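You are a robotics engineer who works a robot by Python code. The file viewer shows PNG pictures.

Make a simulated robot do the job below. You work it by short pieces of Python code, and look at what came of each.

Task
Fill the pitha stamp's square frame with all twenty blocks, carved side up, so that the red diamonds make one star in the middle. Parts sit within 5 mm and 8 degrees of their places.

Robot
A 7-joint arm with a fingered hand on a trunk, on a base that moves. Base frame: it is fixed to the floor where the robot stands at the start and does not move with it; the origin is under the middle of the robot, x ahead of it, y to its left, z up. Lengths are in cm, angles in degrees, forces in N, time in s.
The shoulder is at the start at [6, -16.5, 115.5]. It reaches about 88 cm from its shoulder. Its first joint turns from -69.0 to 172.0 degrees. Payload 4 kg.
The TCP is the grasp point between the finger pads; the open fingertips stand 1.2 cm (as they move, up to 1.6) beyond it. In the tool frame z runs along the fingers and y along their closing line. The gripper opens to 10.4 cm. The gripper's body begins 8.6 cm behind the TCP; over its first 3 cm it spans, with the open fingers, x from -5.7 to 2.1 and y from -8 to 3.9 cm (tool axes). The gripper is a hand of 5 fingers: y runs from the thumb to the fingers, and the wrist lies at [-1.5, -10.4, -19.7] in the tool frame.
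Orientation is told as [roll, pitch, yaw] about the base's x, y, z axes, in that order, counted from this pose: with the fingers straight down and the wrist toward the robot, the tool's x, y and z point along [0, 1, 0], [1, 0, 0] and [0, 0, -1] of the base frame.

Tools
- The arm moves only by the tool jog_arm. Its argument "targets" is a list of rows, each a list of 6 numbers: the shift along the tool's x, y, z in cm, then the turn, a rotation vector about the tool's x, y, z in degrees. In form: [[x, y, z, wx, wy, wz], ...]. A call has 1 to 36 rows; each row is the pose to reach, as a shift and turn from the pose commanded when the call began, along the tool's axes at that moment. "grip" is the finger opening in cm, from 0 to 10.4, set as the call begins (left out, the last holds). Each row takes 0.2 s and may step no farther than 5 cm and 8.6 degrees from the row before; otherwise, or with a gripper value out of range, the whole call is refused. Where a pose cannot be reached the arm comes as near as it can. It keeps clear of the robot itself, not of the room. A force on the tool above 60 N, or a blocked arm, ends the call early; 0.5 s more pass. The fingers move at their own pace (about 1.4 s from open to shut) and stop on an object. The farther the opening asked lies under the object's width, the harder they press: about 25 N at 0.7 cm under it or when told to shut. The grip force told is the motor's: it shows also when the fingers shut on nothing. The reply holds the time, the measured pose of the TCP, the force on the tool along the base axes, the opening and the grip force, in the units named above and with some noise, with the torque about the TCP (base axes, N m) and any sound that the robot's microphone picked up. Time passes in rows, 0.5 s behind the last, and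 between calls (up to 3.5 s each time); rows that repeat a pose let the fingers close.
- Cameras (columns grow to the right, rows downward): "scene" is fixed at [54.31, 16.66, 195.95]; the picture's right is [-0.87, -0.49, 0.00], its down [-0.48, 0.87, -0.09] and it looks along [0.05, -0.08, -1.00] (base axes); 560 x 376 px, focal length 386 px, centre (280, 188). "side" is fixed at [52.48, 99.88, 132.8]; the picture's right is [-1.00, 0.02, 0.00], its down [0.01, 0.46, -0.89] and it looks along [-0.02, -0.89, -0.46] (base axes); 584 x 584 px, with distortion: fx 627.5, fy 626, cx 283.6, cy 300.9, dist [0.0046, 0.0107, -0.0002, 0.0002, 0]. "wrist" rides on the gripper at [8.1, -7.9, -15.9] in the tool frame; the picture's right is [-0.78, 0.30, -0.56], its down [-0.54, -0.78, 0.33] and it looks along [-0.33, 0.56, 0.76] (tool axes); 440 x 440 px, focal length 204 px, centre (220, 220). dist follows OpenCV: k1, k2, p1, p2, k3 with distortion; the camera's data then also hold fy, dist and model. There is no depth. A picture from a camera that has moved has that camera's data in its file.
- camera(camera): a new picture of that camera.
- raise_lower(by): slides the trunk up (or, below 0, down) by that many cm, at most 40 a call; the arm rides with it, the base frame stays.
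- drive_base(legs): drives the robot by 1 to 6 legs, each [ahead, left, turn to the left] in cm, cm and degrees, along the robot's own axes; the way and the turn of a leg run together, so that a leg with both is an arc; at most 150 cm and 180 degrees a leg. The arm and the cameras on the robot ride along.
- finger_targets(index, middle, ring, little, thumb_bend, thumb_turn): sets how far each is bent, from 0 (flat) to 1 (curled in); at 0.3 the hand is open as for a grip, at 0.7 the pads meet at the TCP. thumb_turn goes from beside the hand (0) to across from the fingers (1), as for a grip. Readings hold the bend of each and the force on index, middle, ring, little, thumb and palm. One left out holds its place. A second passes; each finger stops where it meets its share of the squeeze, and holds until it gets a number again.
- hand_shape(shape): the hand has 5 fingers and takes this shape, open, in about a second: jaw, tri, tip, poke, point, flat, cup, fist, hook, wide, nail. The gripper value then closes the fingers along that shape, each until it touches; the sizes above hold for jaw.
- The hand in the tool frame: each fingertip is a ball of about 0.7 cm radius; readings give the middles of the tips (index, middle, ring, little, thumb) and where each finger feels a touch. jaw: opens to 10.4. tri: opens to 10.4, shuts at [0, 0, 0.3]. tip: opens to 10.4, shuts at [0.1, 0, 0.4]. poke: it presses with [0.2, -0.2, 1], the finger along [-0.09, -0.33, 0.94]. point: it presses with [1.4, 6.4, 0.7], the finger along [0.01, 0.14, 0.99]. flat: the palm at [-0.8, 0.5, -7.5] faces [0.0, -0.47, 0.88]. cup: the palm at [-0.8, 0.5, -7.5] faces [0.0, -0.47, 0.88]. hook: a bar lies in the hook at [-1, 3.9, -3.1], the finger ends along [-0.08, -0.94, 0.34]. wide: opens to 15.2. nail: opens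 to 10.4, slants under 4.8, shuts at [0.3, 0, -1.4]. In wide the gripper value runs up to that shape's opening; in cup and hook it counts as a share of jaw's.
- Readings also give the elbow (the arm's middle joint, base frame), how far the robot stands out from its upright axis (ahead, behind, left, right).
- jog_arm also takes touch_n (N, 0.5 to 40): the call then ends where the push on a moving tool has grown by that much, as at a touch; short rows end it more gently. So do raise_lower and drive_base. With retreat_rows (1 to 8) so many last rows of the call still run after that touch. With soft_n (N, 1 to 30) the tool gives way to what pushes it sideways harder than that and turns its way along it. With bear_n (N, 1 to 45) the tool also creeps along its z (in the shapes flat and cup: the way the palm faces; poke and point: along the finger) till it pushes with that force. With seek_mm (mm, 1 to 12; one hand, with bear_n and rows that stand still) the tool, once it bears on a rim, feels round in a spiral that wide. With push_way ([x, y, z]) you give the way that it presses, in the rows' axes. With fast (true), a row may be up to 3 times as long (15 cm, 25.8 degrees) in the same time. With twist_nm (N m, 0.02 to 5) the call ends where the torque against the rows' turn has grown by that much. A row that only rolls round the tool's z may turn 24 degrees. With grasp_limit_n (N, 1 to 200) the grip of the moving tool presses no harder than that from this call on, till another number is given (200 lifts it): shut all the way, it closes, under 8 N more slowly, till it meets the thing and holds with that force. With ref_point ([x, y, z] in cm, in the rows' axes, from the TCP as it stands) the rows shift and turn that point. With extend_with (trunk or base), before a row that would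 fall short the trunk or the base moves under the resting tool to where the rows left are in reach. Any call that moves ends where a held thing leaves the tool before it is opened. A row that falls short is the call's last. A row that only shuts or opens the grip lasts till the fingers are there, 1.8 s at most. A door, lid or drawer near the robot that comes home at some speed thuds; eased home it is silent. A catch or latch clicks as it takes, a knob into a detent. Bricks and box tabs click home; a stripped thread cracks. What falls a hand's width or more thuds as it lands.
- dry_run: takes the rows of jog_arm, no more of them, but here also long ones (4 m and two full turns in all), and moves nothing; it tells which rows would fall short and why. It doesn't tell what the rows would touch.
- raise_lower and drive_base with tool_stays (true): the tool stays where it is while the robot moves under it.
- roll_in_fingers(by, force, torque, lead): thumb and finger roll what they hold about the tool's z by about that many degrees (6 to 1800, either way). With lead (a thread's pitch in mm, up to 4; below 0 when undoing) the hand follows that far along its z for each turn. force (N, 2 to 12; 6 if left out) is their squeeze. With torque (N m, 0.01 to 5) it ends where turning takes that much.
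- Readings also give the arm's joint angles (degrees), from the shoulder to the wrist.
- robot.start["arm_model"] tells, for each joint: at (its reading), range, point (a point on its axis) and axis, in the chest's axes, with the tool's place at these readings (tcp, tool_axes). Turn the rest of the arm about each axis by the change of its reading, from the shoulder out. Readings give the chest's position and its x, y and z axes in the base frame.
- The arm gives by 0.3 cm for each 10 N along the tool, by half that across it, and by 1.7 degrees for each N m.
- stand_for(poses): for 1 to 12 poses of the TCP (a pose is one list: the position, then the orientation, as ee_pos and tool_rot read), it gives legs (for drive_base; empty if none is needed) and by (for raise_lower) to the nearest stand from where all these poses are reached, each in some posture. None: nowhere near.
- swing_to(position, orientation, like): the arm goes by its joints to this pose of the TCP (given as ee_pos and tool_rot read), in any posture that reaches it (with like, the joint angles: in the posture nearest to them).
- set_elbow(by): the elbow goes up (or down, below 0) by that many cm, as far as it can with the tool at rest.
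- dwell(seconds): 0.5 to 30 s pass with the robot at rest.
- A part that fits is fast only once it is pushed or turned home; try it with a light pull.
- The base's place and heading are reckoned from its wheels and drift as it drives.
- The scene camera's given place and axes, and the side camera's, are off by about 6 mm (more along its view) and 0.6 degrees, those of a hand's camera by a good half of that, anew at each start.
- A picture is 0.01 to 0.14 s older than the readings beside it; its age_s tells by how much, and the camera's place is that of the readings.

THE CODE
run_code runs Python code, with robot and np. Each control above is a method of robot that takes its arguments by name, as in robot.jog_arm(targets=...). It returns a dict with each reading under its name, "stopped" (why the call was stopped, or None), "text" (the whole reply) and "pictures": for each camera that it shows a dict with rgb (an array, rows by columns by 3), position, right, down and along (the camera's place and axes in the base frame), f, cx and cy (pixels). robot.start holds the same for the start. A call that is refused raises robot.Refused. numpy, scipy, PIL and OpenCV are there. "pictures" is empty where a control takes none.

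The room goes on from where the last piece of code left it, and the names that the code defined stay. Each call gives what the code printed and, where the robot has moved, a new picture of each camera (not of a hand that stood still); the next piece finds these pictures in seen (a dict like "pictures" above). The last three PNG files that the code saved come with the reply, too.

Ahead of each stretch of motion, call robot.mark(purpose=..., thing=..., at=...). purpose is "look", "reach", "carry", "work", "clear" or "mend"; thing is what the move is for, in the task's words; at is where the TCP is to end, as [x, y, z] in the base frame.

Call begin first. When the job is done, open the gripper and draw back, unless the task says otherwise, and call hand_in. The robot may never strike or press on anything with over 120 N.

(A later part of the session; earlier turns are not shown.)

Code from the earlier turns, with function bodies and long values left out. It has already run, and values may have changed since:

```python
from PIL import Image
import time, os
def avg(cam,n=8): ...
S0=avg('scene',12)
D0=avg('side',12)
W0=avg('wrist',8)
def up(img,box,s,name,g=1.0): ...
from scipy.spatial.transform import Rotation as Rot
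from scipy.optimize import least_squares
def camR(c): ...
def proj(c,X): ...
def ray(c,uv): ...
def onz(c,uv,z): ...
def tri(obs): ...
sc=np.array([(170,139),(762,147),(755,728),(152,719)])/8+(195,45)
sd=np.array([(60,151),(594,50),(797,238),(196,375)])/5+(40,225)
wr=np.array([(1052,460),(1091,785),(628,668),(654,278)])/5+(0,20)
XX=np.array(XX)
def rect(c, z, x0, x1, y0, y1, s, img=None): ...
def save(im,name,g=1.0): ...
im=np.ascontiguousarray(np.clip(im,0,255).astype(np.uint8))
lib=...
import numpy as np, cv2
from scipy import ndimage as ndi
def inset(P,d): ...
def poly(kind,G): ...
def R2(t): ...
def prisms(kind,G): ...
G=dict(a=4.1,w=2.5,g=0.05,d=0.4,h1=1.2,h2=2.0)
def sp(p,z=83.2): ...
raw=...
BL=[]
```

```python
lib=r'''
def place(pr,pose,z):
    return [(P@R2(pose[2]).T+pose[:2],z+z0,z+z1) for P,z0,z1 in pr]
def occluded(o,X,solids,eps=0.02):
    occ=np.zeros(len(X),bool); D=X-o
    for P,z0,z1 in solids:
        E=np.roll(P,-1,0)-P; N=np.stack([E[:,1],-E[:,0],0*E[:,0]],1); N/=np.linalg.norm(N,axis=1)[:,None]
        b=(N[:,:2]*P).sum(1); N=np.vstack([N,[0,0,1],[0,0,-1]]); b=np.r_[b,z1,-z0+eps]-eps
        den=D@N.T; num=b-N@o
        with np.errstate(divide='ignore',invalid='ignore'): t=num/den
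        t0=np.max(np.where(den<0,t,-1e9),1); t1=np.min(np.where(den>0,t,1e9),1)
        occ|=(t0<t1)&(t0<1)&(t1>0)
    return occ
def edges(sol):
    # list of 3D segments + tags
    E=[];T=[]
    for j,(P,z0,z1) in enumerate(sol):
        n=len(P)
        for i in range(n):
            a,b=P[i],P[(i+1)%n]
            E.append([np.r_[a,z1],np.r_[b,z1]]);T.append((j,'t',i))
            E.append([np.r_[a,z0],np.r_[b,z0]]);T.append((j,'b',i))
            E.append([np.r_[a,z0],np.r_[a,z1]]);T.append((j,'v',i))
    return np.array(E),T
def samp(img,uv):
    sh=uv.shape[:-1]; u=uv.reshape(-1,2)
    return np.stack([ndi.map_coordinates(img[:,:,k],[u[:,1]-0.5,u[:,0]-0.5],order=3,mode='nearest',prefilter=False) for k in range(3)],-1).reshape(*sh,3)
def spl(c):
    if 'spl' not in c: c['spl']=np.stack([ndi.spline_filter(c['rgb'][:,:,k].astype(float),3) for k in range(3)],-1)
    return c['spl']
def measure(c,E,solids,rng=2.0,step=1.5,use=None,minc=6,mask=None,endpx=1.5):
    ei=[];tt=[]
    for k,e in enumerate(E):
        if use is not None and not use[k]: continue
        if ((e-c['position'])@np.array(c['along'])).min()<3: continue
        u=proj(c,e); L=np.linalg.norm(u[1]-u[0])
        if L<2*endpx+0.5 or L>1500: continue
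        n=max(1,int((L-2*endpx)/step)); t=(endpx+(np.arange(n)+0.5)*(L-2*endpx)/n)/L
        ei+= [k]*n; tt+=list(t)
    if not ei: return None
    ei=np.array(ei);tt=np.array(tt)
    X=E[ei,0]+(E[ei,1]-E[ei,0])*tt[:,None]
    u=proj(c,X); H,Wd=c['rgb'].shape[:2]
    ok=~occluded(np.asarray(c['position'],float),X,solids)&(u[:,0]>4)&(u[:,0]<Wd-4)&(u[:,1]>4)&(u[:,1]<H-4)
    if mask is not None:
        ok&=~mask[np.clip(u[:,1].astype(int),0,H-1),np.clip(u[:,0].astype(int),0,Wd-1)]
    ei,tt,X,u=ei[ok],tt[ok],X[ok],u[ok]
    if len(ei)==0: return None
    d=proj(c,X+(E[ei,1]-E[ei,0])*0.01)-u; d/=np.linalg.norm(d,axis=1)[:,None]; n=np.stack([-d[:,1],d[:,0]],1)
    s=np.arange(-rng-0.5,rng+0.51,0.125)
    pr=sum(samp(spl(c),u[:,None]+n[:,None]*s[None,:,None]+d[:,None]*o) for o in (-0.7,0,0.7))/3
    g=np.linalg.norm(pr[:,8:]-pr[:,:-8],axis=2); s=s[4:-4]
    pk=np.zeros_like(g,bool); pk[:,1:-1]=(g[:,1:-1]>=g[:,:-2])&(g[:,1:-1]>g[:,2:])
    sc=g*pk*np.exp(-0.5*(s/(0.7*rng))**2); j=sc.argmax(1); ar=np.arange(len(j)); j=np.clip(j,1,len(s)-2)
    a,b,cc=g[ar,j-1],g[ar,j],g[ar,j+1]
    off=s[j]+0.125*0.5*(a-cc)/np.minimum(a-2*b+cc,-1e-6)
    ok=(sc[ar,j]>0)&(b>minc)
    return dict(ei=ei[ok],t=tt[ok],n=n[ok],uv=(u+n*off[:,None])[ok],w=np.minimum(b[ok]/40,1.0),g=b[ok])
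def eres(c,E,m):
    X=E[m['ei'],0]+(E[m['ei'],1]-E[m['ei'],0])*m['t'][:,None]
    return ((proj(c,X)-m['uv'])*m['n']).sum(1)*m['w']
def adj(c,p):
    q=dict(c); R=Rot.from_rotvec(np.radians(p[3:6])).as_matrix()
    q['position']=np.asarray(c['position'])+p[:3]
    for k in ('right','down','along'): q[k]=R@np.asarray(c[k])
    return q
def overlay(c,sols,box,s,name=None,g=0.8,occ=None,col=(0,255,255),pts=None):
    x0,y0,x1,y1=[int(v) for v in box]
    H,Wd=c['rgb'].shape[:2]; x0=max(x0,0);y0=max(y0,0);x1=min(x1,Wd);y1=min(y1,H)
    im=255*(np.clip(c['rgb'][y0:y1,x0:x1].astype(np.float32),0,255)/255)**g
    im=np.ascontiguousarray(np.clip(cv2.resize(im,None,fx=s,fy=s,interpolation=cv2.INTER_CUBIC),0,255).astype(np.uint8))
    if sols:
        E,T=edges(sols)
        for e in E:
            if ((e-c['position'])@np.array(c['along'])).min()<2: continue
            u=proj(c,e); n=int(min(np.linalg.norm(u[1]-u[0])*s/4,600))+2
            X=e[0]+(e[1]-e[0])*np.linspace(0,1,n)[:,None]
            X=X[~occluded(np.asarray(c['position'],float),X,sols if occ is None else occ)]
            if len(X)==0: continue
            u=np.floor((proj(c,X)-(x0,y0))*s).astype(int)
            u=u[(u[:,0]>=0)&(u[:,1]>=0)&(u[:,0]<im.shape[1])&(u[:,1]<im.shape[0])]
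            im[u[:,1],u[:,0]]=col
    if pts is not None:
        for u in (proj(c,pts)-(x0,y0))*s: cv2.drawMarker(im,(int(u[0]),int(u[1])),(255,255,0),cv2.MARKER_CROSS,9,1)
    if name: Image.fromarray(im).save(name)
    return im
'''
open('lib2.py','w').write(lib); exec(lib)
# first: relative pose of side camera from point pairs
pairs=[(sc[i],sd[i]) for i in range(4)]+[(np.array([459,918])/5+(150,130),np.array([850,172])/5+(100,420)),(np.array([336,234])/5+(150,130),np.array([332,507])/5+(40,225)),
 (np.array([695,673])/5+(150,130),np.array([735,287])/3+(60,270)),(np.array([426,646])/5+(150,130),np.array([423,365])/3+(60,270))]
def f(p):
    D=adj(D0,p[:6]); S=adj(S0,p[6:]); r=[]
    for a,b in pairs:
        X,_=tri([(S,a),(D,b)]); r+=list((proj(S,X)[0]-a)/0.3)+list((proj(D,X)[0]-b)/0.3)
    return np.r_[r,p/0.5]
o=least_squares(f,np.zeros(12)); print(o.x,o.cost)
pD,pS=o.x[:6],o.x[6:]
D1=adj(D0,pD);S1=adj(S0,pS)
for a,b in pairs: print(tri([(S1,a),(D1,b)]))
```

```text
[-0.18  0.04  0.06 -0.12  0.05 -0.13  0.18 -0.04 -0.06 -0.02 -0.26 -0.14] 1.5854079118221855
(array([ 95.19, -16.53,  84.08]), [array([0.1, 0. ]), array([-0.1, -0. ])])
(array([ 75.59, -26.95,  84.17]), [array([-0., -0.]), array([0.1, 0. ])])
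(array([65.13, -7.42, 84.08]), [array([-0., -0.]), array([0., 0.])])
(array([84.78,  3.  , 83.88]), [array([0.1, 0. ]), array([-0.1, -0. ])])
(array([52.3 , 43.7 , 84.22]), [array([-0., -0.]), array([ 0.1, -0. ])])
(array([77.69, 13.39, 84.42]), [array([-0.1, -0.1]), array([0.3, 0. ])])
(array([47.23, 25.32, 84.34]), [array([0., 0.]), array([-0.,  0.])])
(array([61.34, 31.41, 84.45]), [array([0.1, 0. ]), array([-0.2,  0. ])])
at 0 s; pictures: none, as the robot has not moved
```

```python
lib=r'''
def sq(h): return np.array([(h,-h),(h,h),(-h,h),(-h,-h)],float)
def frame_model(F):
    pose=np.array([F['x'],F['y'],F['th']]); R=R2(pose[2]); o,i=F['o'],F['i']
    W=lambda P: np.asarray(P,float)@R.T+pose[:2]
    sol=[(W(sq(o)),F['zb'],F['zf'])]
    for k in range(4):
        sol.append((W(np.array([(i,-o),(o,-o),(o,o),(i,o)])@R2(90*k).T),F['zb'],F['zt']))
    E=[]
    for h,z in ((o,F['zt']),(i,F['zt']),(i,F['zf']),(o,F['zb'])):
        P=W(sq(h))
        for k in range(4): E.append([np.r_[P[k],z],np.r_[P[(k+1)%4],z]])
    P=W(sq(o))
    for k in range(4): E.append([np.r_[P[k],F['zb']],np.r_[P[k],F['zt']]])
    return sol,np.array(E)
def blk(kind,pose,z,G):
    sol=place(prisms(kind,G),pose,z); E,T=edges(sol); return sol,E,T
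def draw_edges(im,c,E,occ,box,s,col=(0,255,255)):
    x0,y0=max(int(box[0]),0),max(int(box[1]),0)
    for e in E:
        if ((e-c['position'])@np.array(c['along'])).min()<2: continue
        u=proj(c,e); n=int(min(np.linalg.norm(u[1]-u[0])*s/4,600))+2
        X=e[0]+(e[1]-e[0])*np.linspace(0,1,n)[:,None]
        X=X[~occluded(np.asarray(c['position'],float),X,occ)]
        if len(X)==0: continue
        u=np.floor((proj(c,X)-(x0,y0))*s).astype(int)
        u=u[(u[:,0]>=0)&(u[:,1]>=0)&(u[:,0]<im.shape[1])&(u[:,1]<im.shape[0])]
        im[u[:,1],u[:,0]]=col
    return im
def silh(c,E,sol):
    # edges that have free background on one side
    out=[]; o=np.asarray(c['position'],float)
    for e in E:
        m=e.mean(0); v=m-o; n=np.cross(v,e[1]-e[0]); n/=np.linalg.norm(n)
        X=np.array([o+(m+n*0.08-o)*1.5,o+(m-n*0.08-o)*1.5])
        out.append(not occluded(o,X,sol,0).all())
    return np.array(out)
'''
open('lib3.py','w').write(lib); exec(lib)
F=dict(x=80.15,y=-11.97,th=28.2,o=11.1,i=9.6,zb=82.0,zf=82.9,zt=84.05)
ZT=82.3
spl(S0);spl(D0)
for b in BL:
    X=onz(S1,proj(S0,np.r_[b[1][:2],83.2])[0],83.6); b[1][:2]=X[:2]
gk=['a','w','d','h1','h2']; fk=list(F)
def unpack(x):
    g=dict(G); g.update(zip(gk,x[12:17])); f=dict(zip(fk,x[18:26]))
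    return adj(D0,x[:6]),adj(S0,x[6:12]),g,x[17],f,x[26:].reshape(-1,3)
x=np.r_[pD,pS,[G[k] for k in gk],ZT,[F[k] for k in fk],np.concatenate([b[1] for b in BL])]
from scipy.sparse import lil_matrix
def BA(x,rngs):
  for it,rng in enumerate(rngs):
    D,S,g,zt,f,ps=unpack(x)
    mods=[blk(b[0],p,zt,g) for b,p in zip(BL,ps)]; allsol=sum([m[0] for m in mods],[]); fs,fE=frame_model(f)
    M=[]
    for j,m in enumerate(mods):
        near=sum([mm[0] for mm,p in zip(mods,ps) if np.linalg.norm(p[:2]-ps[j][:2])<16],[])
        for ci,c in enumerate((D,S)):
            use=silh(c,m[1],m[0])
            if ci==0 and it>0: use=use|np.array([t[1]=='t' for t in m[2]])
            mm=measure(c,m[1],near,rng*(1 if ci==0 else 0.7),use=use,step=2)
            if mm is not None: M.append((j,ci,mm))
    for ci,c in enumerate((D,S)):
        M.append((-1,ci,measure(c,fE,fs,rng,step=2)))
    def res(x):
        D,S,g,zt,f,ps=unpack(x); Es=[blk(b[0],p,zt,g)[1] for b,p in zip(BL,ps)]+[frame_model(f)[1]]
        return np.concatenate([eres((D,S)[ci],Es[j],m)/0.3 for j,ci,m in M]+[x[:12]/0.4*3])
    n=sum(len(m['ei']) for _,_,m in M); J=lil_matrix((n+12,len(x)),dtype=int); J[:,:26]=1; k=0
    for j,ci,m in M:
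        if j>=0: J[k:k+len(m['ei']),26+3*j:29+3*j]=1
        k+=len(m['ei'])
    o=least_squares(res,x,jac_sparsity=J,loss='soft_l1',max_nfev=12,x_scale='jac',diff_step=None); x=o.x
    print(rng,n,np.median(np.abs(o.fun))*0.3,x[:26])
  return x
t=time.time(); x=BA(x,[3,2.5,2,1.5,1.2]); print(time.time()-t)
D1,S1,G1,ZT,F1,ps=unpack(x)
sols=sum([blk(b[0],p,ZT,G1)[0] for b,p in zip(BL,ps)],[])
overlay(D1,sols,(80,275,350,430),5,'a.png'); overlay(D1,sols,(90,400,360,555),5,'b.png')
fs,fE=frame_model(F1); box=(40,225,210,315); save(draw_edges(overlay(D1,None,box,8),D1,fE,fs,box,8),'c.png')
```

```text
3 2629 0.18373711520326189 [ -0.19   0.05   0.1   -0.09   0.08  -0.13   0.21  -0.01  -0.4   -0.05  -0.24  -0.15   4.14   2.36   0.43   1.2    1.94  82.24  80.09 -11.89  28.21  11.13
   9.49  81.96  83.03  84.1 ]
2.5 3705 0.1644865843902469 [ -0.72   0.09   0.17   0.06   0.07  -0.11   0.5   -0.09  -0.21  -0.17   0.15  -0.15   4.15   2.38   0.45   1.3    1.99  81.83  79.74 -12.33  28.23  11.18
   9.53  81.49  82.53  83.63]
2 3652 0.14872128834664464 [ -0.63   0.05   0.12   0.05   0.08  -0.1    0.27  -0.05  -0.1   -0.29  -0.01  -0.15   4.15   2.38   0.45   1.31   2.    81.69  79.92 -12.66  28.18  11.2
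   9.55  81.32  82.36  83.46]
1.5 3608 0.1324257849118318 [ -0.14   0.01   0.03   0.06   0.09  -0.05   0.14  -0.01  -0.03  -0.48  -0.36  -0.13   4.17   2.39   0.45   1.32   2.01  81.39  80.64 -13.2   28.25  11.25
   9.6   80.96  82.    83.11]
1.2 3594 0.12712487563488653 [ -0.08   0.01   0.02   0.07   0.1   -0.02   0.08  -0.01  -0.01  -0.57  -0.44  -0.1    4.18   2.4    0.44   1.32   2.02  81.25  80.82 -13.43  28.27  11.27
   9.62  80.82  81.85  82.96]
24.6506667137146
at 0 s; pictures: a.png, b.png, c.png
```

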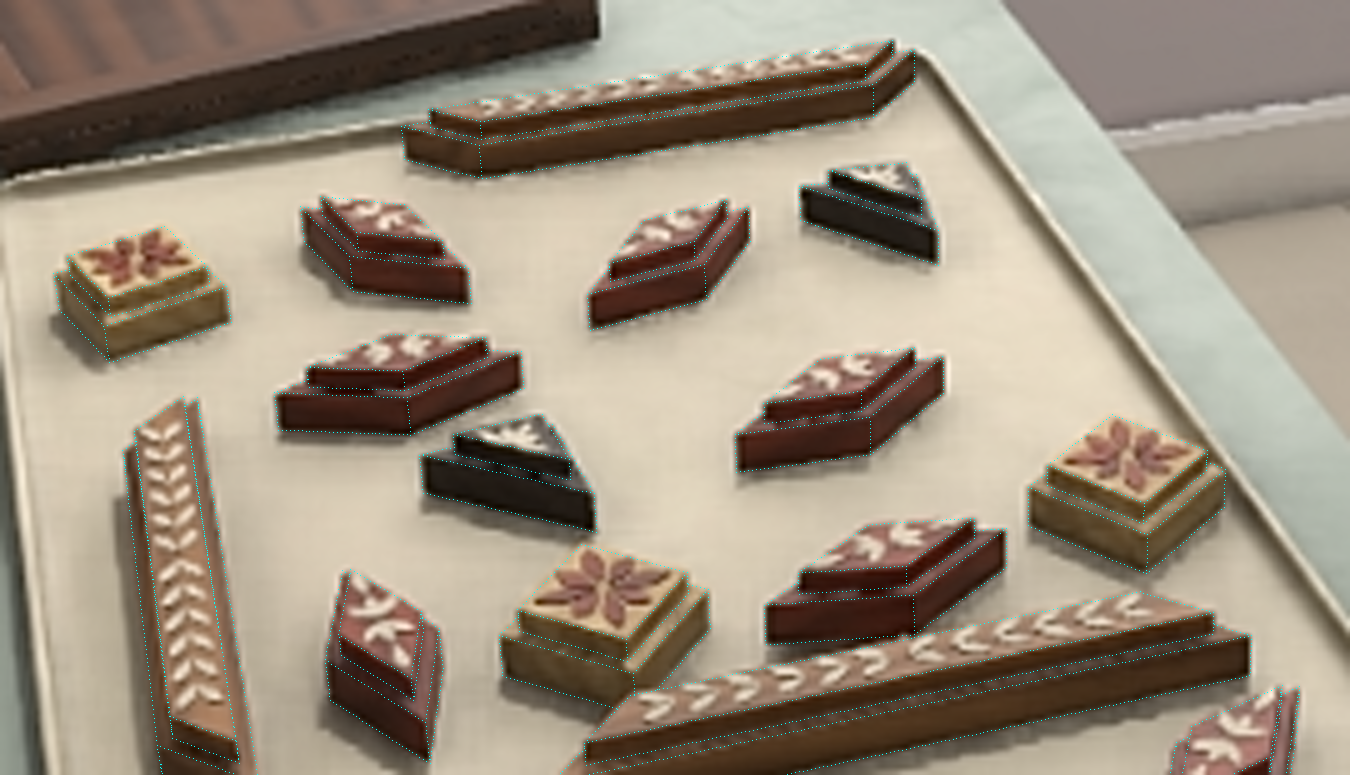

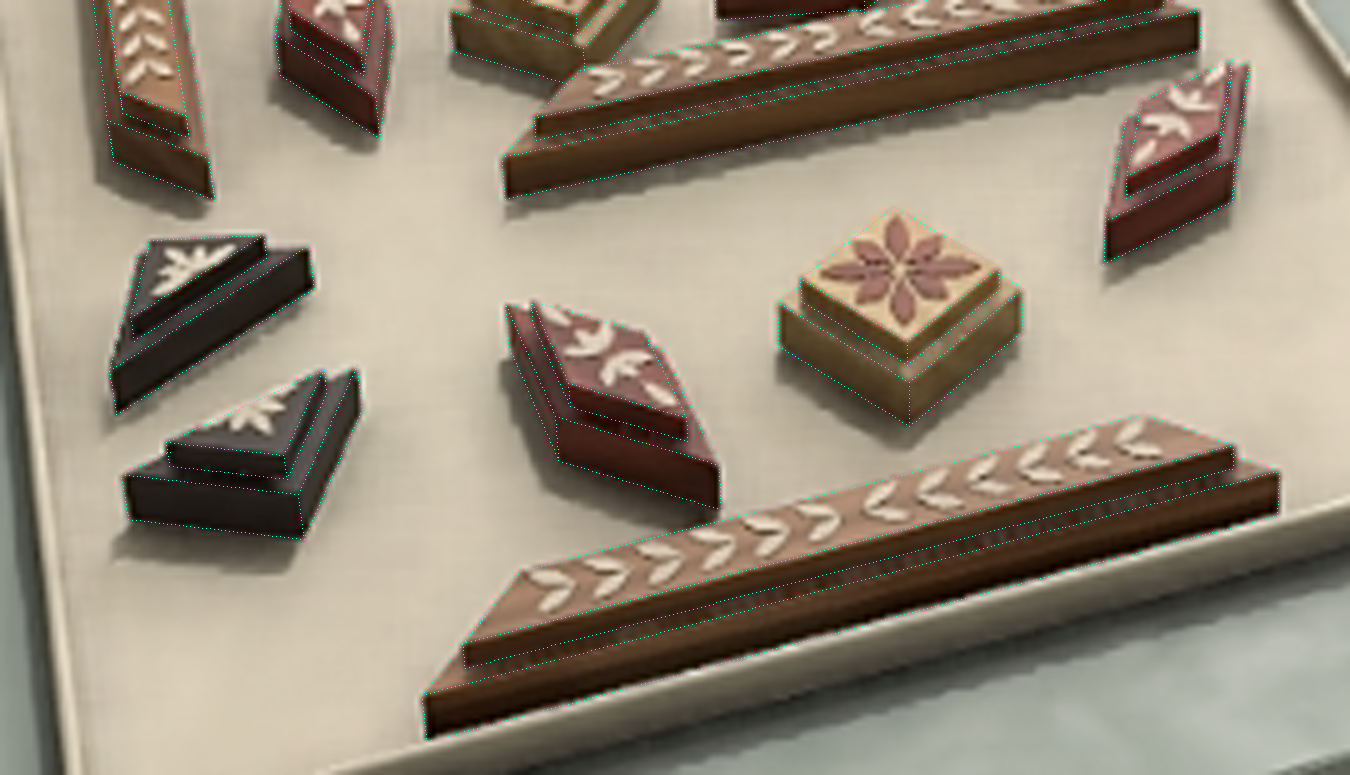

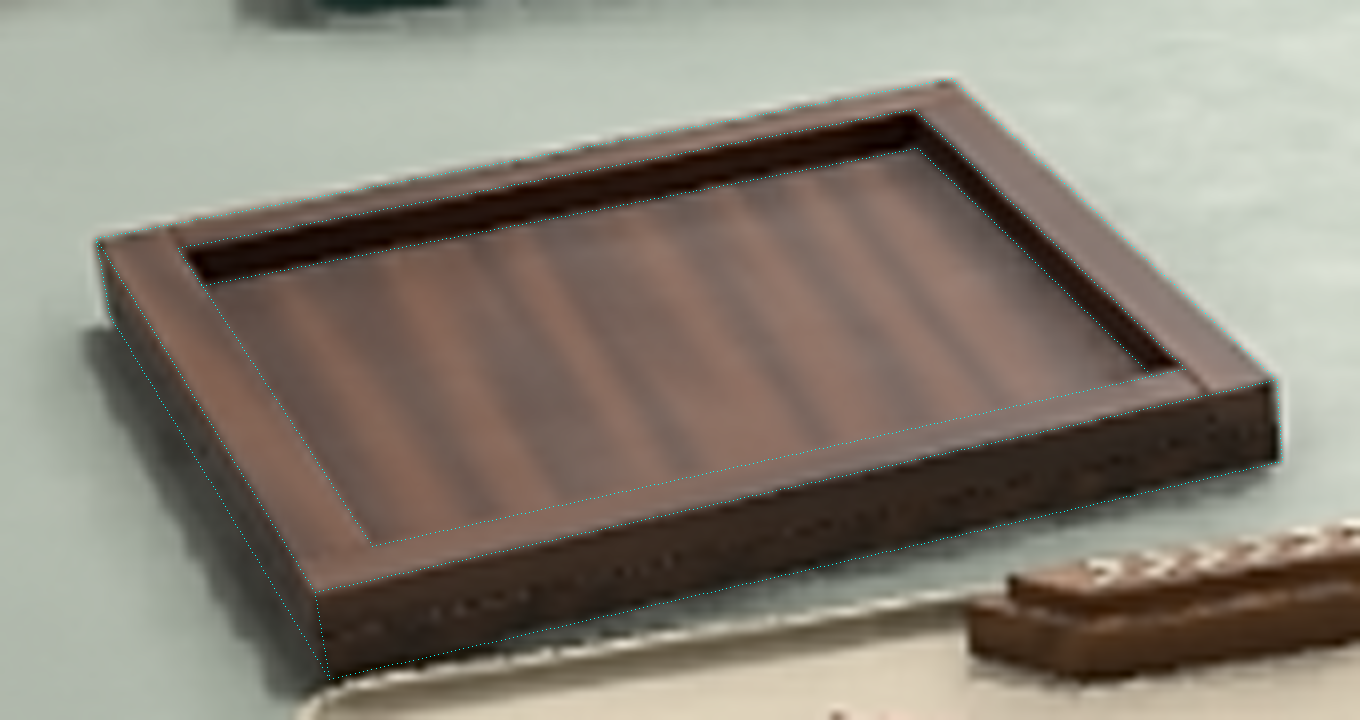

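```python
for b,p in zip(BL,ps): b[1]=p.copy()
print(G1,F1,ZT)
lib=r'''
R0=np.array([[0,1,0],[1,0,0],[0,0,-1.]]).T
def toolR(rpy): return Rot.from_euler('xyz',rpy,degrees=True).as_matrix()@R0
def rpy_of(R): return Rot.from_matrix(R@R0.T).as_euler('xyz',degrees=True)
AM=robot.start['arm_model']; Aq=np.array(AM['at']); Ap=np.array(AM['point']); Aa=np.array(AM['axis']); Aa/=np.linalg.norm(Aa,axis=1)[:,None]
Arng=np.array(AM['range']); At=np.array(AM['tcp']); AR=np.array(AM['tool_axes']).T
def rodr(a,t):
    K=np.array([[0,-a[2],a[1]],[a[2],0,-a[0]],[-a[1],a[0],0]]); return np.eye(3)+np.sin(t)*K+(1-np.cos(t))*K@K
def fk(q):
    R=np.eye(3); t=np.zeros(3); P=[];A=[]
    for i in range(7):
        P.append(R@Ap[i]+t); A.append(R@Aa[i])
        Ri=rodr(Aa[i],np.radians(q[i]-Aq[i])); t=R@(Ap[i]-Ri@Ap[i])+t; R=R@Ri
    return R@At+t,R@AR,np.array(P),np.array(A)
def ik(p,R,q0,n=60,k=0.05):
    q=np.array(q0,float); mid=Arng.mean(1); half=(Arng[:,1]-Arng[:,0])/2
    for it in range(n):
        t,Rt,P,A=fk(q); e=np.r_[p-t,20*Rot.from_matrix(R@Rt.T).as_rotvec()]
        J=np.vstack([np.cross(A,t-P).T,20*A.T]); Ji=J.T@np.linalg.inv(J@J.T+1.0*np.eye(6))
        g=-((q-mid)/half)**5*k*4
        dq=Ji@e+(np.eye(7)-Ji@J)@g*(it<n-6); m=np.abs(dq).max()
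        if m>0.3: dq*=0.3/m
        q=np.clip(q+np.degrees(dq),Arng[:,0],Arng[:,1])
    t,Rt,P,A=fk(q); err=np.linalg.norm(np.r_[p-t,20*Rot.from_matrix(R@Rt.T).as_rotvec()])
    return q,err,P
'''
open('lib4.py','w').write(lib); exec(lib)
TN=18.4
def uv2xy(u,v): return R2(TN)@[u,v]
for i,b in enumerate(BL): print(i,b[0],b[1],R2(-TN)@b[1][:2])
print('frame uv',R2(-TN)@[F1['x'],F1['y']])
def yawrange(st,p):
    # st: x,y,heading,chest z
    Rz=Rot.from_euler('z',st[2],degrees=True).as_matrix(); pc=Rz.T@(np.array(p)-[st[0],st[1],st[3]])
    rad=np.degrees(np.arctan2(pc[1]+16.1,pc[0]-5.8)); rad=round((rad+st[2])/10)*10
    q,e,P=ik(pc,Rz.T@toolR([0,0,rad]),Aq); out=[]
    if e>0.3: return None
    for sg in (-1,1):
        qq=q; y=rad
        while abs(y-rad)<170:
            q2,e,P=ik(pc,Rz.T@toolR([0,0,y+sg*10]),qq,20)
            if e>0.3 or np.min(np.minimum(q2-Arng[:,0],Arng[:,1]-q2))<3 or q2[3]<22: break
            qq=q2;y+=sg*10
        out.append(y)
    return out
fc=np.array([F1['x'],F1['y']])
tests={'Ffar':fc+R2(28.2)@[8.4,0],'Fright':fc+R2(28.2)@[0,-8.4],'Fcorner':fc+R2(28.2)@[5,-5],'Fnear':fc+R2(28.2)@[-8.4,0]}
for i in (8,10,12,14,15,16,17,18,19): tests[BL[i][0]+str(i)]=BL[i][1][:2]
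t=time.time()
for (u,v,h,z) in [(22,4,18.4,120),(24,2,18.4,125),(24,-2,18.4,115)]:
    st=np.r_[uv2xy(u,v),h,z]
    print((u,v,h,z),{k:yawrange(st,np.r_[p,83.7]) for k,p in tests.items()})
print(time.time()-t)
up(D0['rgb'],(330,440,584,584),5,'a.png',0.7); up(W0['rgb'],(0,200,300,440),4,'b.png',0.6); up(S0['rgb'],(0,280,400,376),3,'c.png',0.6)
```

```text
{'a': np.float64(4.179946676964742), 'w': np.float64(2.400651293484734), 'g': 0.05, 'd': np.float64(0.44463134715844566), 'h1': np.float64(1.3223998855315553), 'h2': np.float64(2.015916246672912)} {'x': np.float64(80.8163792228841), 'y': np.float64(-13.432486509717044), 'th': np.float64(28.27409470930982), 'o': np.float64(11.270895398091728), 'i': np.float64(9.619728934168554), 'zb': np.float64(80.81981234710513), 'zf': np.float64(81.8451368814994), 'zt': np.float64(82.96454266918423)} 81.24663918460243
0 D [ 70.86   9.77 145.22] [ 70.32 -13.1 ]
1 D [  61.4    10.8  -130.04] [61.68 -9.13]
2 D [  69.06   18.21 -162.71] [71.28 -4.52]
3 D [  55.62   19.81 -145.12] [59.03  1.24]
4 D [ 67.44  31.92 115.61] [74.07  9.  ]
5 D [  54.12   28.68 -152.3 ] [60.41 10.13]
6 D [ 59.1   45.71 134.52] [70.5  24.72]
7 D [  45.44   37.41 -123.84] [54.92 21.15]
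8 S [ 78.16  12.44 125.52] [ 78.09 -12.87]
9 S [ 61.7   30.65 155.09] [68.22  9.6 ]
10 S [ 47.29  24.49 143.14] [52.6   8.31]
11 S [ 52.47  43.02 138.53] [63.37 24.26]
12 T [ 54.36   7.15 145.78] [ 53.84 -10.37]
13 T [ 64.72  22.79 158.06] [68.6  1.2]
14 T [  69.39   42.22 -132.53] [79.17 18.16]
15 T [66.49 47.67 35.2 ] [78.14 24.24]
16 B [62.13  0.01 17.98] [ 58.96 -19.6 ]
17 B [ 73.35  28.9  -73.8 ] [78.72  4.27]
18 B [  53.73   33.82 -162.46] [61.66 15.13]
19 B [  53.54   50.6  -162.25] [66.77 31.12]
frame uv [ 72.44 -38.26]
(22, 4, 18.4, 120) {'Ffar': None, 'Fright': [-40, 30], 'Fcorner': [-10, -10], 'Fnear': [-120, 100], 'S8': None, 'S10': None, 'T12': None, 'T14': None, 'T15': None, 'B16': [0, 140], 'B17': None, 'B18': None, 'B19': None}
(24, 2, 18.4, 125) {'Ffar': None, 'Fright': None, 'Fcorner': None, 'Fnear': [-120, 150], 'S8': None, 'S10': None, 'T12': None, 'T14': None, 'T15': None, 'B16': None, 'B17': None, 'B18': None, 'B19': None}
(24, -2, 18.4, 115) {'Ffar': [-30, 70], 'Fright': [-90, 80], 'Fcorner': [-60, 70], 'Fnear': [-70, 160], 'S8': None, 'S10': None, 'T12': None, 'T14': None, 'T15': None, 'B16': None, 'B17': None, 'B18': None, 'B19': None}
2.521070957183838
at 0 s; pictures: a.png, b.png, c.png
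```

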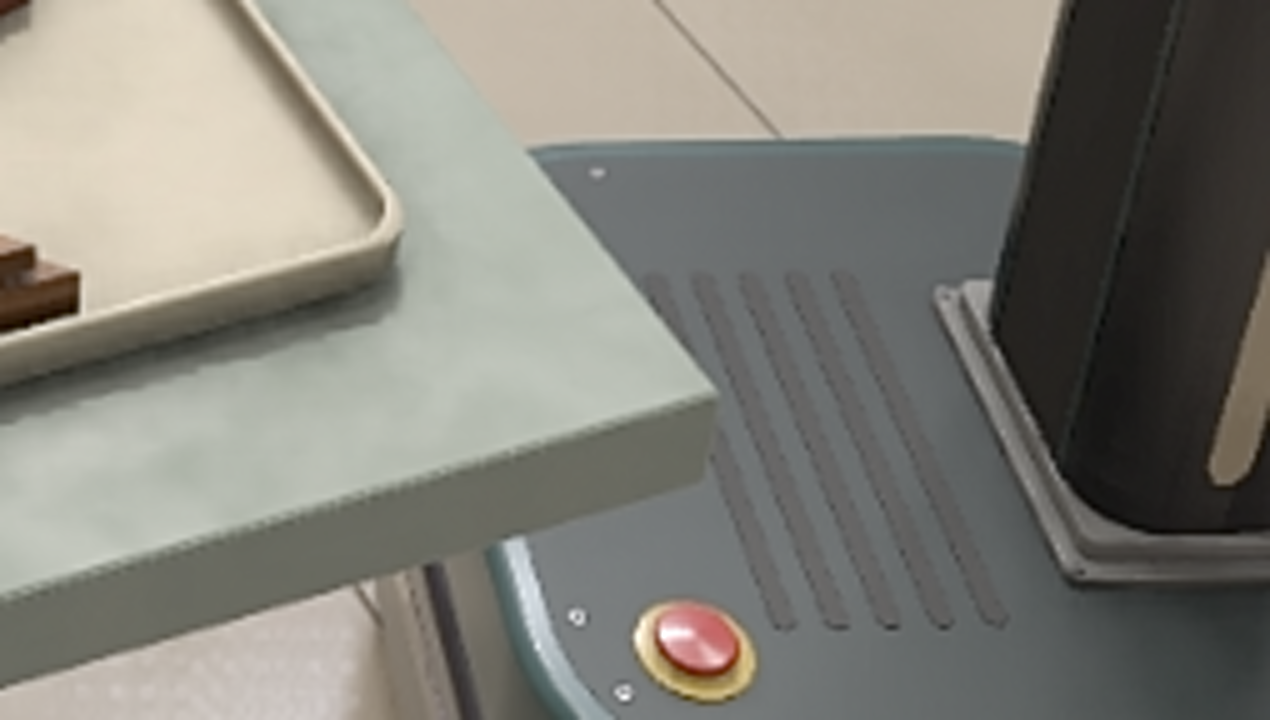

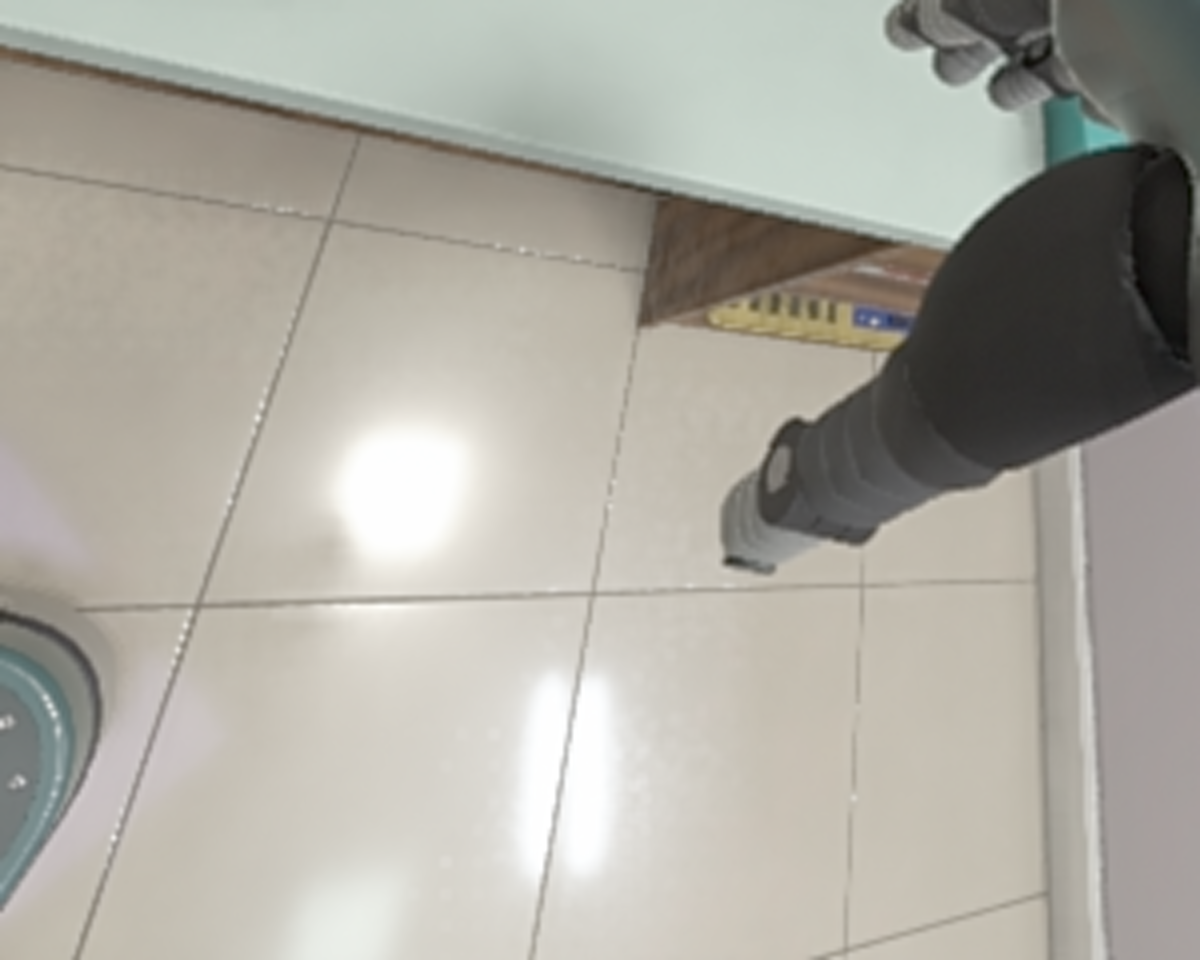

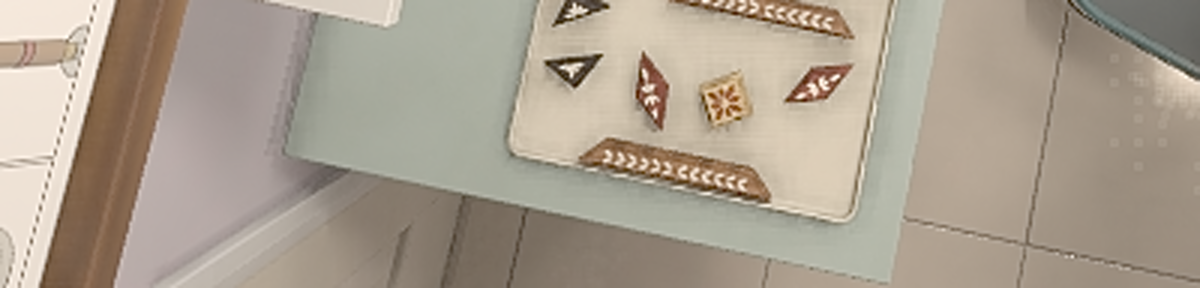

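```python
for uv in [(160,281.5),(164,249.5),(0,211),(100,234),(219,287)]: X=onz(W0,uv,0); print(uv,X,R2(-TN)@X[:2])
lib=r'''
def ik2(p,R,q0,n=40,wl=1.0):
    q=np.array(q0,float); lo=Arng[:,0]; hi=Arng[:,1]
    for it in range(n):
        t,Rt,P,A=fk(q); e=np.r_[p-t,20*Rot.from_matrix(R@Rt.T).as_rotvec()]
        J=np.vstack([np.cross(A,t-P).T,20*A.T])
        m=25.; v=np.where(q<lo+m,lo+m-q,np.where(q>hi-m,hi-m-q,0)); w=(np.abs(v)>0)*1.0
        lam=wl*(3.0 if it<n-8 else 0.05)
        H=J.T@J+np.diag(lam**2*w+(4.0 if it<n-8 else 0.3)); g=J.T@e+lam**2*np.radians(v)
        dq=np.linalg.solve(H,g); mm=np.abs(dq).max()
        if mm>0.4: dq*=0.4/mm
        q=np.clip(q+np.degrees(dq),lo,hi)
    t,Rt,P,A=fk(q); err=np.linalg.norm(np.r_[p-t,20*Rot.from_matrix(R@Rt.T).as_rotvec()])
    return q,err,P
'''
open('lib5.py','w').write(lib); exec(lib)
st=np.r_[uv2xy(24,2),18.4,118]
Rz=Rot.from_euler('z',st[2],degrees=True).as_matrix()
for k,p in tests.items():
    pc=Rz.T@(np.r_[p,83.7]-[st[0],st[1],st[3]])
    q,e,P=ik2(pc,Rz.T@toolR([0,0,40]),Aq); print(k,pc,q,round(e,2),P[3])
```

```text
(160, 281.5) [ 65.34 -48.55   0.  ] [ 46.67 -66.7 ]
(164, 249.5) [ 83.15 -41.96  -0.  ] [ 65.65 -66.06]
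(0, 211) [61.85 30.11  0.  ] [68.19  9.04]
(100, 234) [73.31 -7.79  0.  ] [ 67.11 -30.53]
(219, 287) [ 79.15 -86.97   0.  ] [  47.65 -107.51]
Ffar [ 56.72 -38.83 -34.3 ] [-61.28 128.75   9.53  82.44  14.03  14.21  97.31] 0.0 [ 25.67 -42.42   8.78]
Fright [ 49.87 -48.53 -34.3 ] [ 10.51  74.25 -17.42  79.39  97.31 -49.3  -36.67] 0.0 [  9.52 -48.72  -9.14]
Fcorner [ 54.22 -44.33 -34.3 ] [-58.92 124.65   4.1   78.73  18.38  20.75  89.33] 0.0 [ 23.52 -44.     8.49]
Fnear [ 40.17 -41.69 -34.3 ] [-31.67 122.05 -28.41 107.3   64.81  15.51  34.43] 0.0 [ 16.37 -45.42  13.9 ]
S8 [ 54.09 -14.87 -34.3 ] [-66.   141.1   28.62 108.31  31.55 -22.    92.44] 0.71 [ 31.27 -36.71   9.56]
S10 [ 28.6    6.31 -34.3 ] [-66.   147.    48.7  144.    24.91 -87.92 133.61] 27.53 [ 33.16 -33.36  10.87]
T12 [ 29.84 -12.37 -34.3 ] [-66.   134.68  14.31 144.    -4.32 -60.45 118.04] 7.36 [ 28.78 -39.94   8.25]
T14 [ 55.17  16.16 -34.3 ] [-66.   147.    55.57 104.54  43.92 -50.21 102.69] 30.39 [ 33.16 -33.23  11.08]
T15 [ 54.14  22.24 -34.3 ] [-66.   147.    58.71 105.42  44.04 -55.91 107.62] 36.74 [ 33.15 -33.18  11.17]
B16 [ 34.96 -21.6  -34.3 ] [-44.58 103.36   2.27 138.94  16.1  -34.8   75.29] 0.0 [ 12.83 -49.18   4.41]
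B17 [ 54.72   2.27 -34.3 ] [-66.   147.    45.56 106.95  40.28 -38.9   97.3 ] 15.34 [ 33.16 -33.42  10.78]
B18 [ 37.66  13.13 -34.3 ] [-66.   147.    55.45 133.3   33.14 -73.93 124.5 ] 26.41 [ 33.16 -33.23  11.07]
B19 [ 42.77  29.12 -34.3 ] [-66.   147.    63.49 121.15  41.53 -76.15 127.1 ] 43.62 [ 33.13 -33.11  11.33]
at 0 s; pictures: none, as the robot has not moved
```

```python
lib=r'''
import warnings; warnings.filterwarnings('ignore')
SH=Ap[1].copy(); WR=Ap[5].copy(); Wtool=AR.T@(WR-At)
_q4=np.linspace(8,144,273); _W4=np.array([rodr(Aa[3],np.radians(q-Aq[3]))@(WR-Ap[3])+Ap[3]-SH for q in _q4]); _L4=np.linalg.norm(_W4,axis=1)
def three(Rm,a1,a2,a3):
    # Rm = rot(a1,t1) rot(a2,t2) rot(a3,t3); both branches
    v=Rm@a3; c=v@a1; A=a1@a3-(a1@a2)*(a2@a3); B=a1@np.cross(a2,a3); C=c-(a1@a2)*(a2@a3)
    r=np.hypot(A,B); ph=np.arctan2(B,A); d=np.arccos(np.clip(C/r,-1,1)); out=[]
    for t2 in (ph+d,ph-d):
        R2_=Rot.from_rotvec(t2[:,None]*a2); u=R2_.apply(a3)
        t1=np.arctan2(np.cross(u,v)@a1,(u*v).sum(1)-(u@a1)*(v@a1))
        R3=((Rot.from_rotvec(t1[:,None]*a1)*R2_).inv()*Rot.from_matrix(Rm)).as_rotvec()
        out.append(np.degrees(np.stack([t1,t2,R3@a3],1)))
    return out
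wrap=lambda a:(a+180)%360-180
SW=np.radians(np.arange(0,360,6))
def ikall(p,R):
    W=p+R@Wtool-SH; L=np.linalg.norm(W)
    if L>_L4.max() or L<_L4.min(): return None
    q4=np.interp(-L,-_L4,_q4); R4=rodr(Aa[3],np.radians(q4-Aq[3])); w=R4@(WR-Ap[3])+Ap[3]-SH
    a=w/np.linalg.norm(w); b=W/L; ax=np.cross(a,b); Rb=rodr(ax/np.linalg.norm(ax),np.arccos(np.clip(a@b,-1,1)))
    Rs=Rot.from_rotvec(SW[:,None]*b).as_matrix()@Rb
    Rw=np.transpose(Rs@R4,(0,2,1))@R@AR.T
    el=Rs@(Ap[3]-SH)+SH; Q=[];EL=[]
    for s in three(Rs,*Aa[:3]):
        for t in three(Rw,*Aa[4:]):
            Q.append(wrap(np.c_[s+Aq[:3],np.full(len(s),q4),t+Aq[4:]])); EL.append(el)
    Q=np.vstack(Q);EL=np.vstack(EL); mg=np.minimum(Q-Arng[:,0],Arng[:,1]-Q).min(1)
    return Q,EL,mg
'''
open('lib6.py','w').write(lib); exec(lib)
Q,EL,mg=ikall(At,AR); j=np.abs(Q-Aq).sum(1).argmin(); print(Q[j],Wtool)
def best(pc,R,zc):
    r=ikall(pc,R)
    if r is None: return -99,None
    Q,EL,mg=r; ok=(EL[:,2]+zc>97)&((EL[:,1]<-22)|(EL[:,0]>24))
    m=np.where(ok,mg,-99); j=m.argmax(); return m[j],Q[j]
for zc in (110,120,130):
  print('zc',zc)
  for az in (-80,-60,-40,-20,0,20,40):
    s=''
    for d in (30,40,50,58):
        pc=SH+[d*np.cos(np.radians(az)),d*np.sin(np.radians(az)),83.7-zc]
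        s+=' |'+''.join((lambda m:'#' if m>15 else '+' if m>4 else '.')(best(pc,toolR([0,0,az+y]),zc)[0]) for y in range(-150,151,15))
    print('%4d'%az,s)
```

```text
[ -5.77 126.66   7.54 129.03  86.95 -42.42  57.12] [ -1.5  -10.45 -19.72]
zc 110
 -80  |####++........++##### |########++++######### |##################### |.+#################..
 -60  |####++........++##### |########++++######### |##################### |.+#################..
 -40  |####++........++##### |########++++######### |##################### |.+#################..
 -20  |##++++........++##### |++++++##++++######### |+++################## |.+#################..
   0  |####++........++##### |########++++######### |++################### |.++################..
  20  |####++........++##### |########++++######### |+#################### |.++################..
  40  |####++........++##### |++++####++++######### |..++++##############+ |....+++##########+...
zc 120
 -80  |######+++..+++####### |##################### |##################### |..################...
 -60  |######+++..+++####### |##################### |##################### |..################...
 -40  |######+++..+++####### |##################### |##################### |..################...
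 -20  |#####++++..+++####### |##################### |##################### |..################...
   0  |######+++..+++####### |##################### |##################### |..################...
  20  |######+++..+++####### |##################### |##################### |..++##############...
  40  |######+++..+++####### |++++################# |..++++##############+ |.....++##########+...
zc 130
 -80  |##################### |##################### |##################### |...#############+....
 -60  |##################### |##################### |##################### |...#############+....
 -40  |##################### |##################### |##################### |...#############+....
 -20  |##################### |##################### |##################### |...#############+....
   0  |##################### |##################### |##################### |...#############+....
  20  |##################### |##################### |+#################### |...+############+....
  40  |####+++############## |++++################# |..+++#############++. |.....++#########.....
at 0 s; pictures: none, as the robot has not moved
```

```python
def stand(su,sv,h,zc):
    c=uv2xy(su,sv)-R2(h)@SH[:2]; return np.r_[c,h,zc]
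def margin(st,p,yaw):
    Rz=Rot.from_euler('z',st[2],degrees=True).as_matrix(); pc=Rz.T@(np.array(p)-[st[0],st[1],st[3]])
    r=ikall(pc,Rz.T@toolR([0,0,yaw]))
    if r is None: return -99
    Q,EL,mg=r; ok=(EL[:,2]+st[3]>108)&(EL[:,1]<-25)&(Q[:,1]>15)&(Q[:,1]<140)&(np.abs(Q[:,2])<80)
    return np.where(ok,mg,-99).max()
def yawopts(k,th):
    o={'D':[67.5,-67.5,112.5,-112.5],'S':[0,90,180,-90],'T':[90,-90],'B':[90,-90]}[k]
    return [wrap(th+x) for x in o]
def slots(G,F,sp=1.0):
    a,w=G['a'],G['w']; L=a*(1+1/np.sqrt(2)); out={}; c=np.array([F['x'],F['y']])
    for k,n in enumerate('NWSE'):
        ph=F['th']+90*k; d=R2(ph)@[1,0]
        out['B'+n]=np.r_[c+sp*d*(L+w/2),wrap(ph+90)]
        out['T'+n]=np.r_[c+sp*d*(L-a*(1-1/np.sqrt(2))),wrap(ph+90)]
        out['S'+n+'NWSE'[(k+1)%4]]=np.r_[c+sp*R2(ph)@[L-a/2,L-a/2],wrap(ph)]
    for k in range(8):
        ph=F['th']+22.5+45*k; out['D%d'%k]=np.r_[c+sp*R2(ph)@[a*np.cos(np.pi/8),0],wrap(ph)]
    return out
st=stand(31,-9.5,50,123); print(st,R2(-TN)@st[:2]); shp=uv2xy(31,-9.5)
for nm,k,p in [(b[0]+str(i),b[0],b[1]) for i,b in enumerate(BL)]+[('slot'+n,n[0],p) for n,p in slots(G1,F1).items()]:
    rad=np.degrees(np.arctan2(*(p[:2]-shp)[::-1]))
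    print(nm,'d=%.0f rad=%.0f'%(np.linalg.norm(p[:2]-shp),rad),['%.0f(%.0f):%.0f/%.0f'%(y,wrap(y-rad),margin(st,np.r_[p[:2],83.7],y),margin(st,np.r_[p[:2],91],y)) for y in yawopts(k,p[2])])
```

```text
[ 16.3    6.67  50.   123.  ] [17.57  1.18]
D0 d=39 rad=13 ['-147(-160):14/10', '78(65):37/31', '-102(-115):6/11', '33(20):24/17']
D1 d=31 rad=19 ['-63(-82):3/11', '162(143):42/36', '-18(-37):10/2', '117(98):32/26']
D2 d=41 rad=25 ['-95(-121):2/2', '130(104):55/48', '-50(-76):7/7', '85(59):37/31']
D3 d=30 rad=39 ['-78(-117):-26/-10', '147(108):34/27', '-33(-72):-22/-6', '102(63):20/13']
D4 d=47 rad=42 ['-177(141):21/16', '48(6):35/29', '-132(-174):3/-1', '3(-39):25/17']
D5 d=35 rad=52 ['-85(-137):-99/-12', '140(88):38/31', '-40(-92):-99/-15', '95(43):22/16']
D6 d=52 rad=59 ['-158(143):-99/-99', '67(8):-37/40', '-113(-172):-99/-99', '22(-37):-99/21']
D7 d=39 rad=70 ['-56(-127):-99/-99', '169(98):-99/42', '-11(-82):-99/-99', '124(53):-21/25']
S8 d=47 rad=14 ['126(111):49/41', '-144(-159):7/0', '-54(-69):17/12', '36(21):38/32']
S9 d=42 rad=46 ['155(110):45/38', '-115(-160):2/-5', '-25(-70):-37/-2', '65(20):28/21']
S10 d=28 rad=58 ['143(85):24/17', '-127(175):-37/10', '-37(-95):-99/-99', '53(-5):4/-99']
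S11 d=47 rad=65 ['139(74):57/50', '-131(164):-99/-99', '-41(-106):-99/-99', '49(-16):-99/28']
T12 d=23 rad=16 ['-124(-140):18/16', '56(40):4/-99']
T13 d=39 rad=34 ['-112(-146):0/-4', '68(34):26/20']
T14 d=56 rad=48 ['-43(-91):9/0', '137(89):47/42']
T15 d=58 rad=54 ['125(71):54/54', '-55(-109):-99/-99']
B16 d=30 rad=-1 ['108(109):33/27', '-72(-71):15/9']
B17 d=50 rad=34 ['16(-18):40/34', '-164(162):11/6']
B18 d=39 rad=57 ['-72(-130):-99/-13', '108(50):32/25']
B19 d=54 rad=67 ['-72(-139):-99/-99', '108(41):56/54']
slotBN d=57 rad=-10 ['-152(-141):-99/3', '28(39):48/41']
slotTN d=55 rad=-12 ['-152(-140):10/2', '28(40):46/36']
slotSNW d=51 rad=-8 ['28(37):44/35', '118(127):36/35', '-152(-143):9/2', '-62(-53):35/41']
slotBW d=45 rad=-9 ['-62(-53):38/32', '118(127):51/46']
slotTW d=46 rad=-11 ['-62(-51):40/34', '118(129):47/44']
slotSWS d=43 rad=-16 ['118(135):48/39', '-152(-135):19/33', '-62(-45):33/26', '28(45):34/22']
slotBS d=45 rad=-24 ['28(52):33/21', '-152(-128):36/35']
slotTS d=46 rad=-21 ['28(50):34/23', '-152(-130):24/34']
slotSSE d=51 rad=-24 ['-152(-127):19/30', '-62(-37):41/34', '28(53):38/26', '118(143):31/31']
slotBE d=57 rad=-22 ['118(141):-99/-99', '-62(-39):48/41']
slotTE d=55 rad=-21 ['118(139):-99/17', '-62(-41):46/41']
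slotSEN d=58 rad=-16 ['-62(-45):52/46', '28(45):46/37', '118(135):-99/-99', '-152(-135):-99/4']
slotD0 d=52 rad=-12 ['118(131):32/31', '-17(-4):45/37', '163(176):10/6', '-62(-49):41/42']
slotD1 d=49 rad=-12 ['163(175):16/11', '28(40):39/30', '-152(-140):14/13', '-17(-5):39/33']
slotD2 d=47 rad=-15 ['-152(-137):16/27', '73(88):43/33', '-107(-92):24/35', '28(43):37/27']
slotD3 d=47 rad=-18 ['-107(-89):34/36', '118(136):45/42', '-62(-44):39/33', '73(91):42/31']
slotD4 d=49 rad=-21 ['-62(-41):41/36', '163(-176):19/25', '-17(4):29/27', '118(139):38/37']
slotD5 d=52 rad=-20 ['-17(4):37/29', '-152(-131):17/18', '28(49):39/29', '163(-176):11/8']
slotD6 d=54 rad=-18 ['28(46):42/32', '-107(-89):24/34', '73(91):52/42', '-152(-134):13/6']
slotD7 d=54 rad=-15 ['73(88):52/43', '-62(-47):46/43', '118(133):19/22', '-107(-92):23/24']
at 0 s; pictures: none, as the robot has not moved
```

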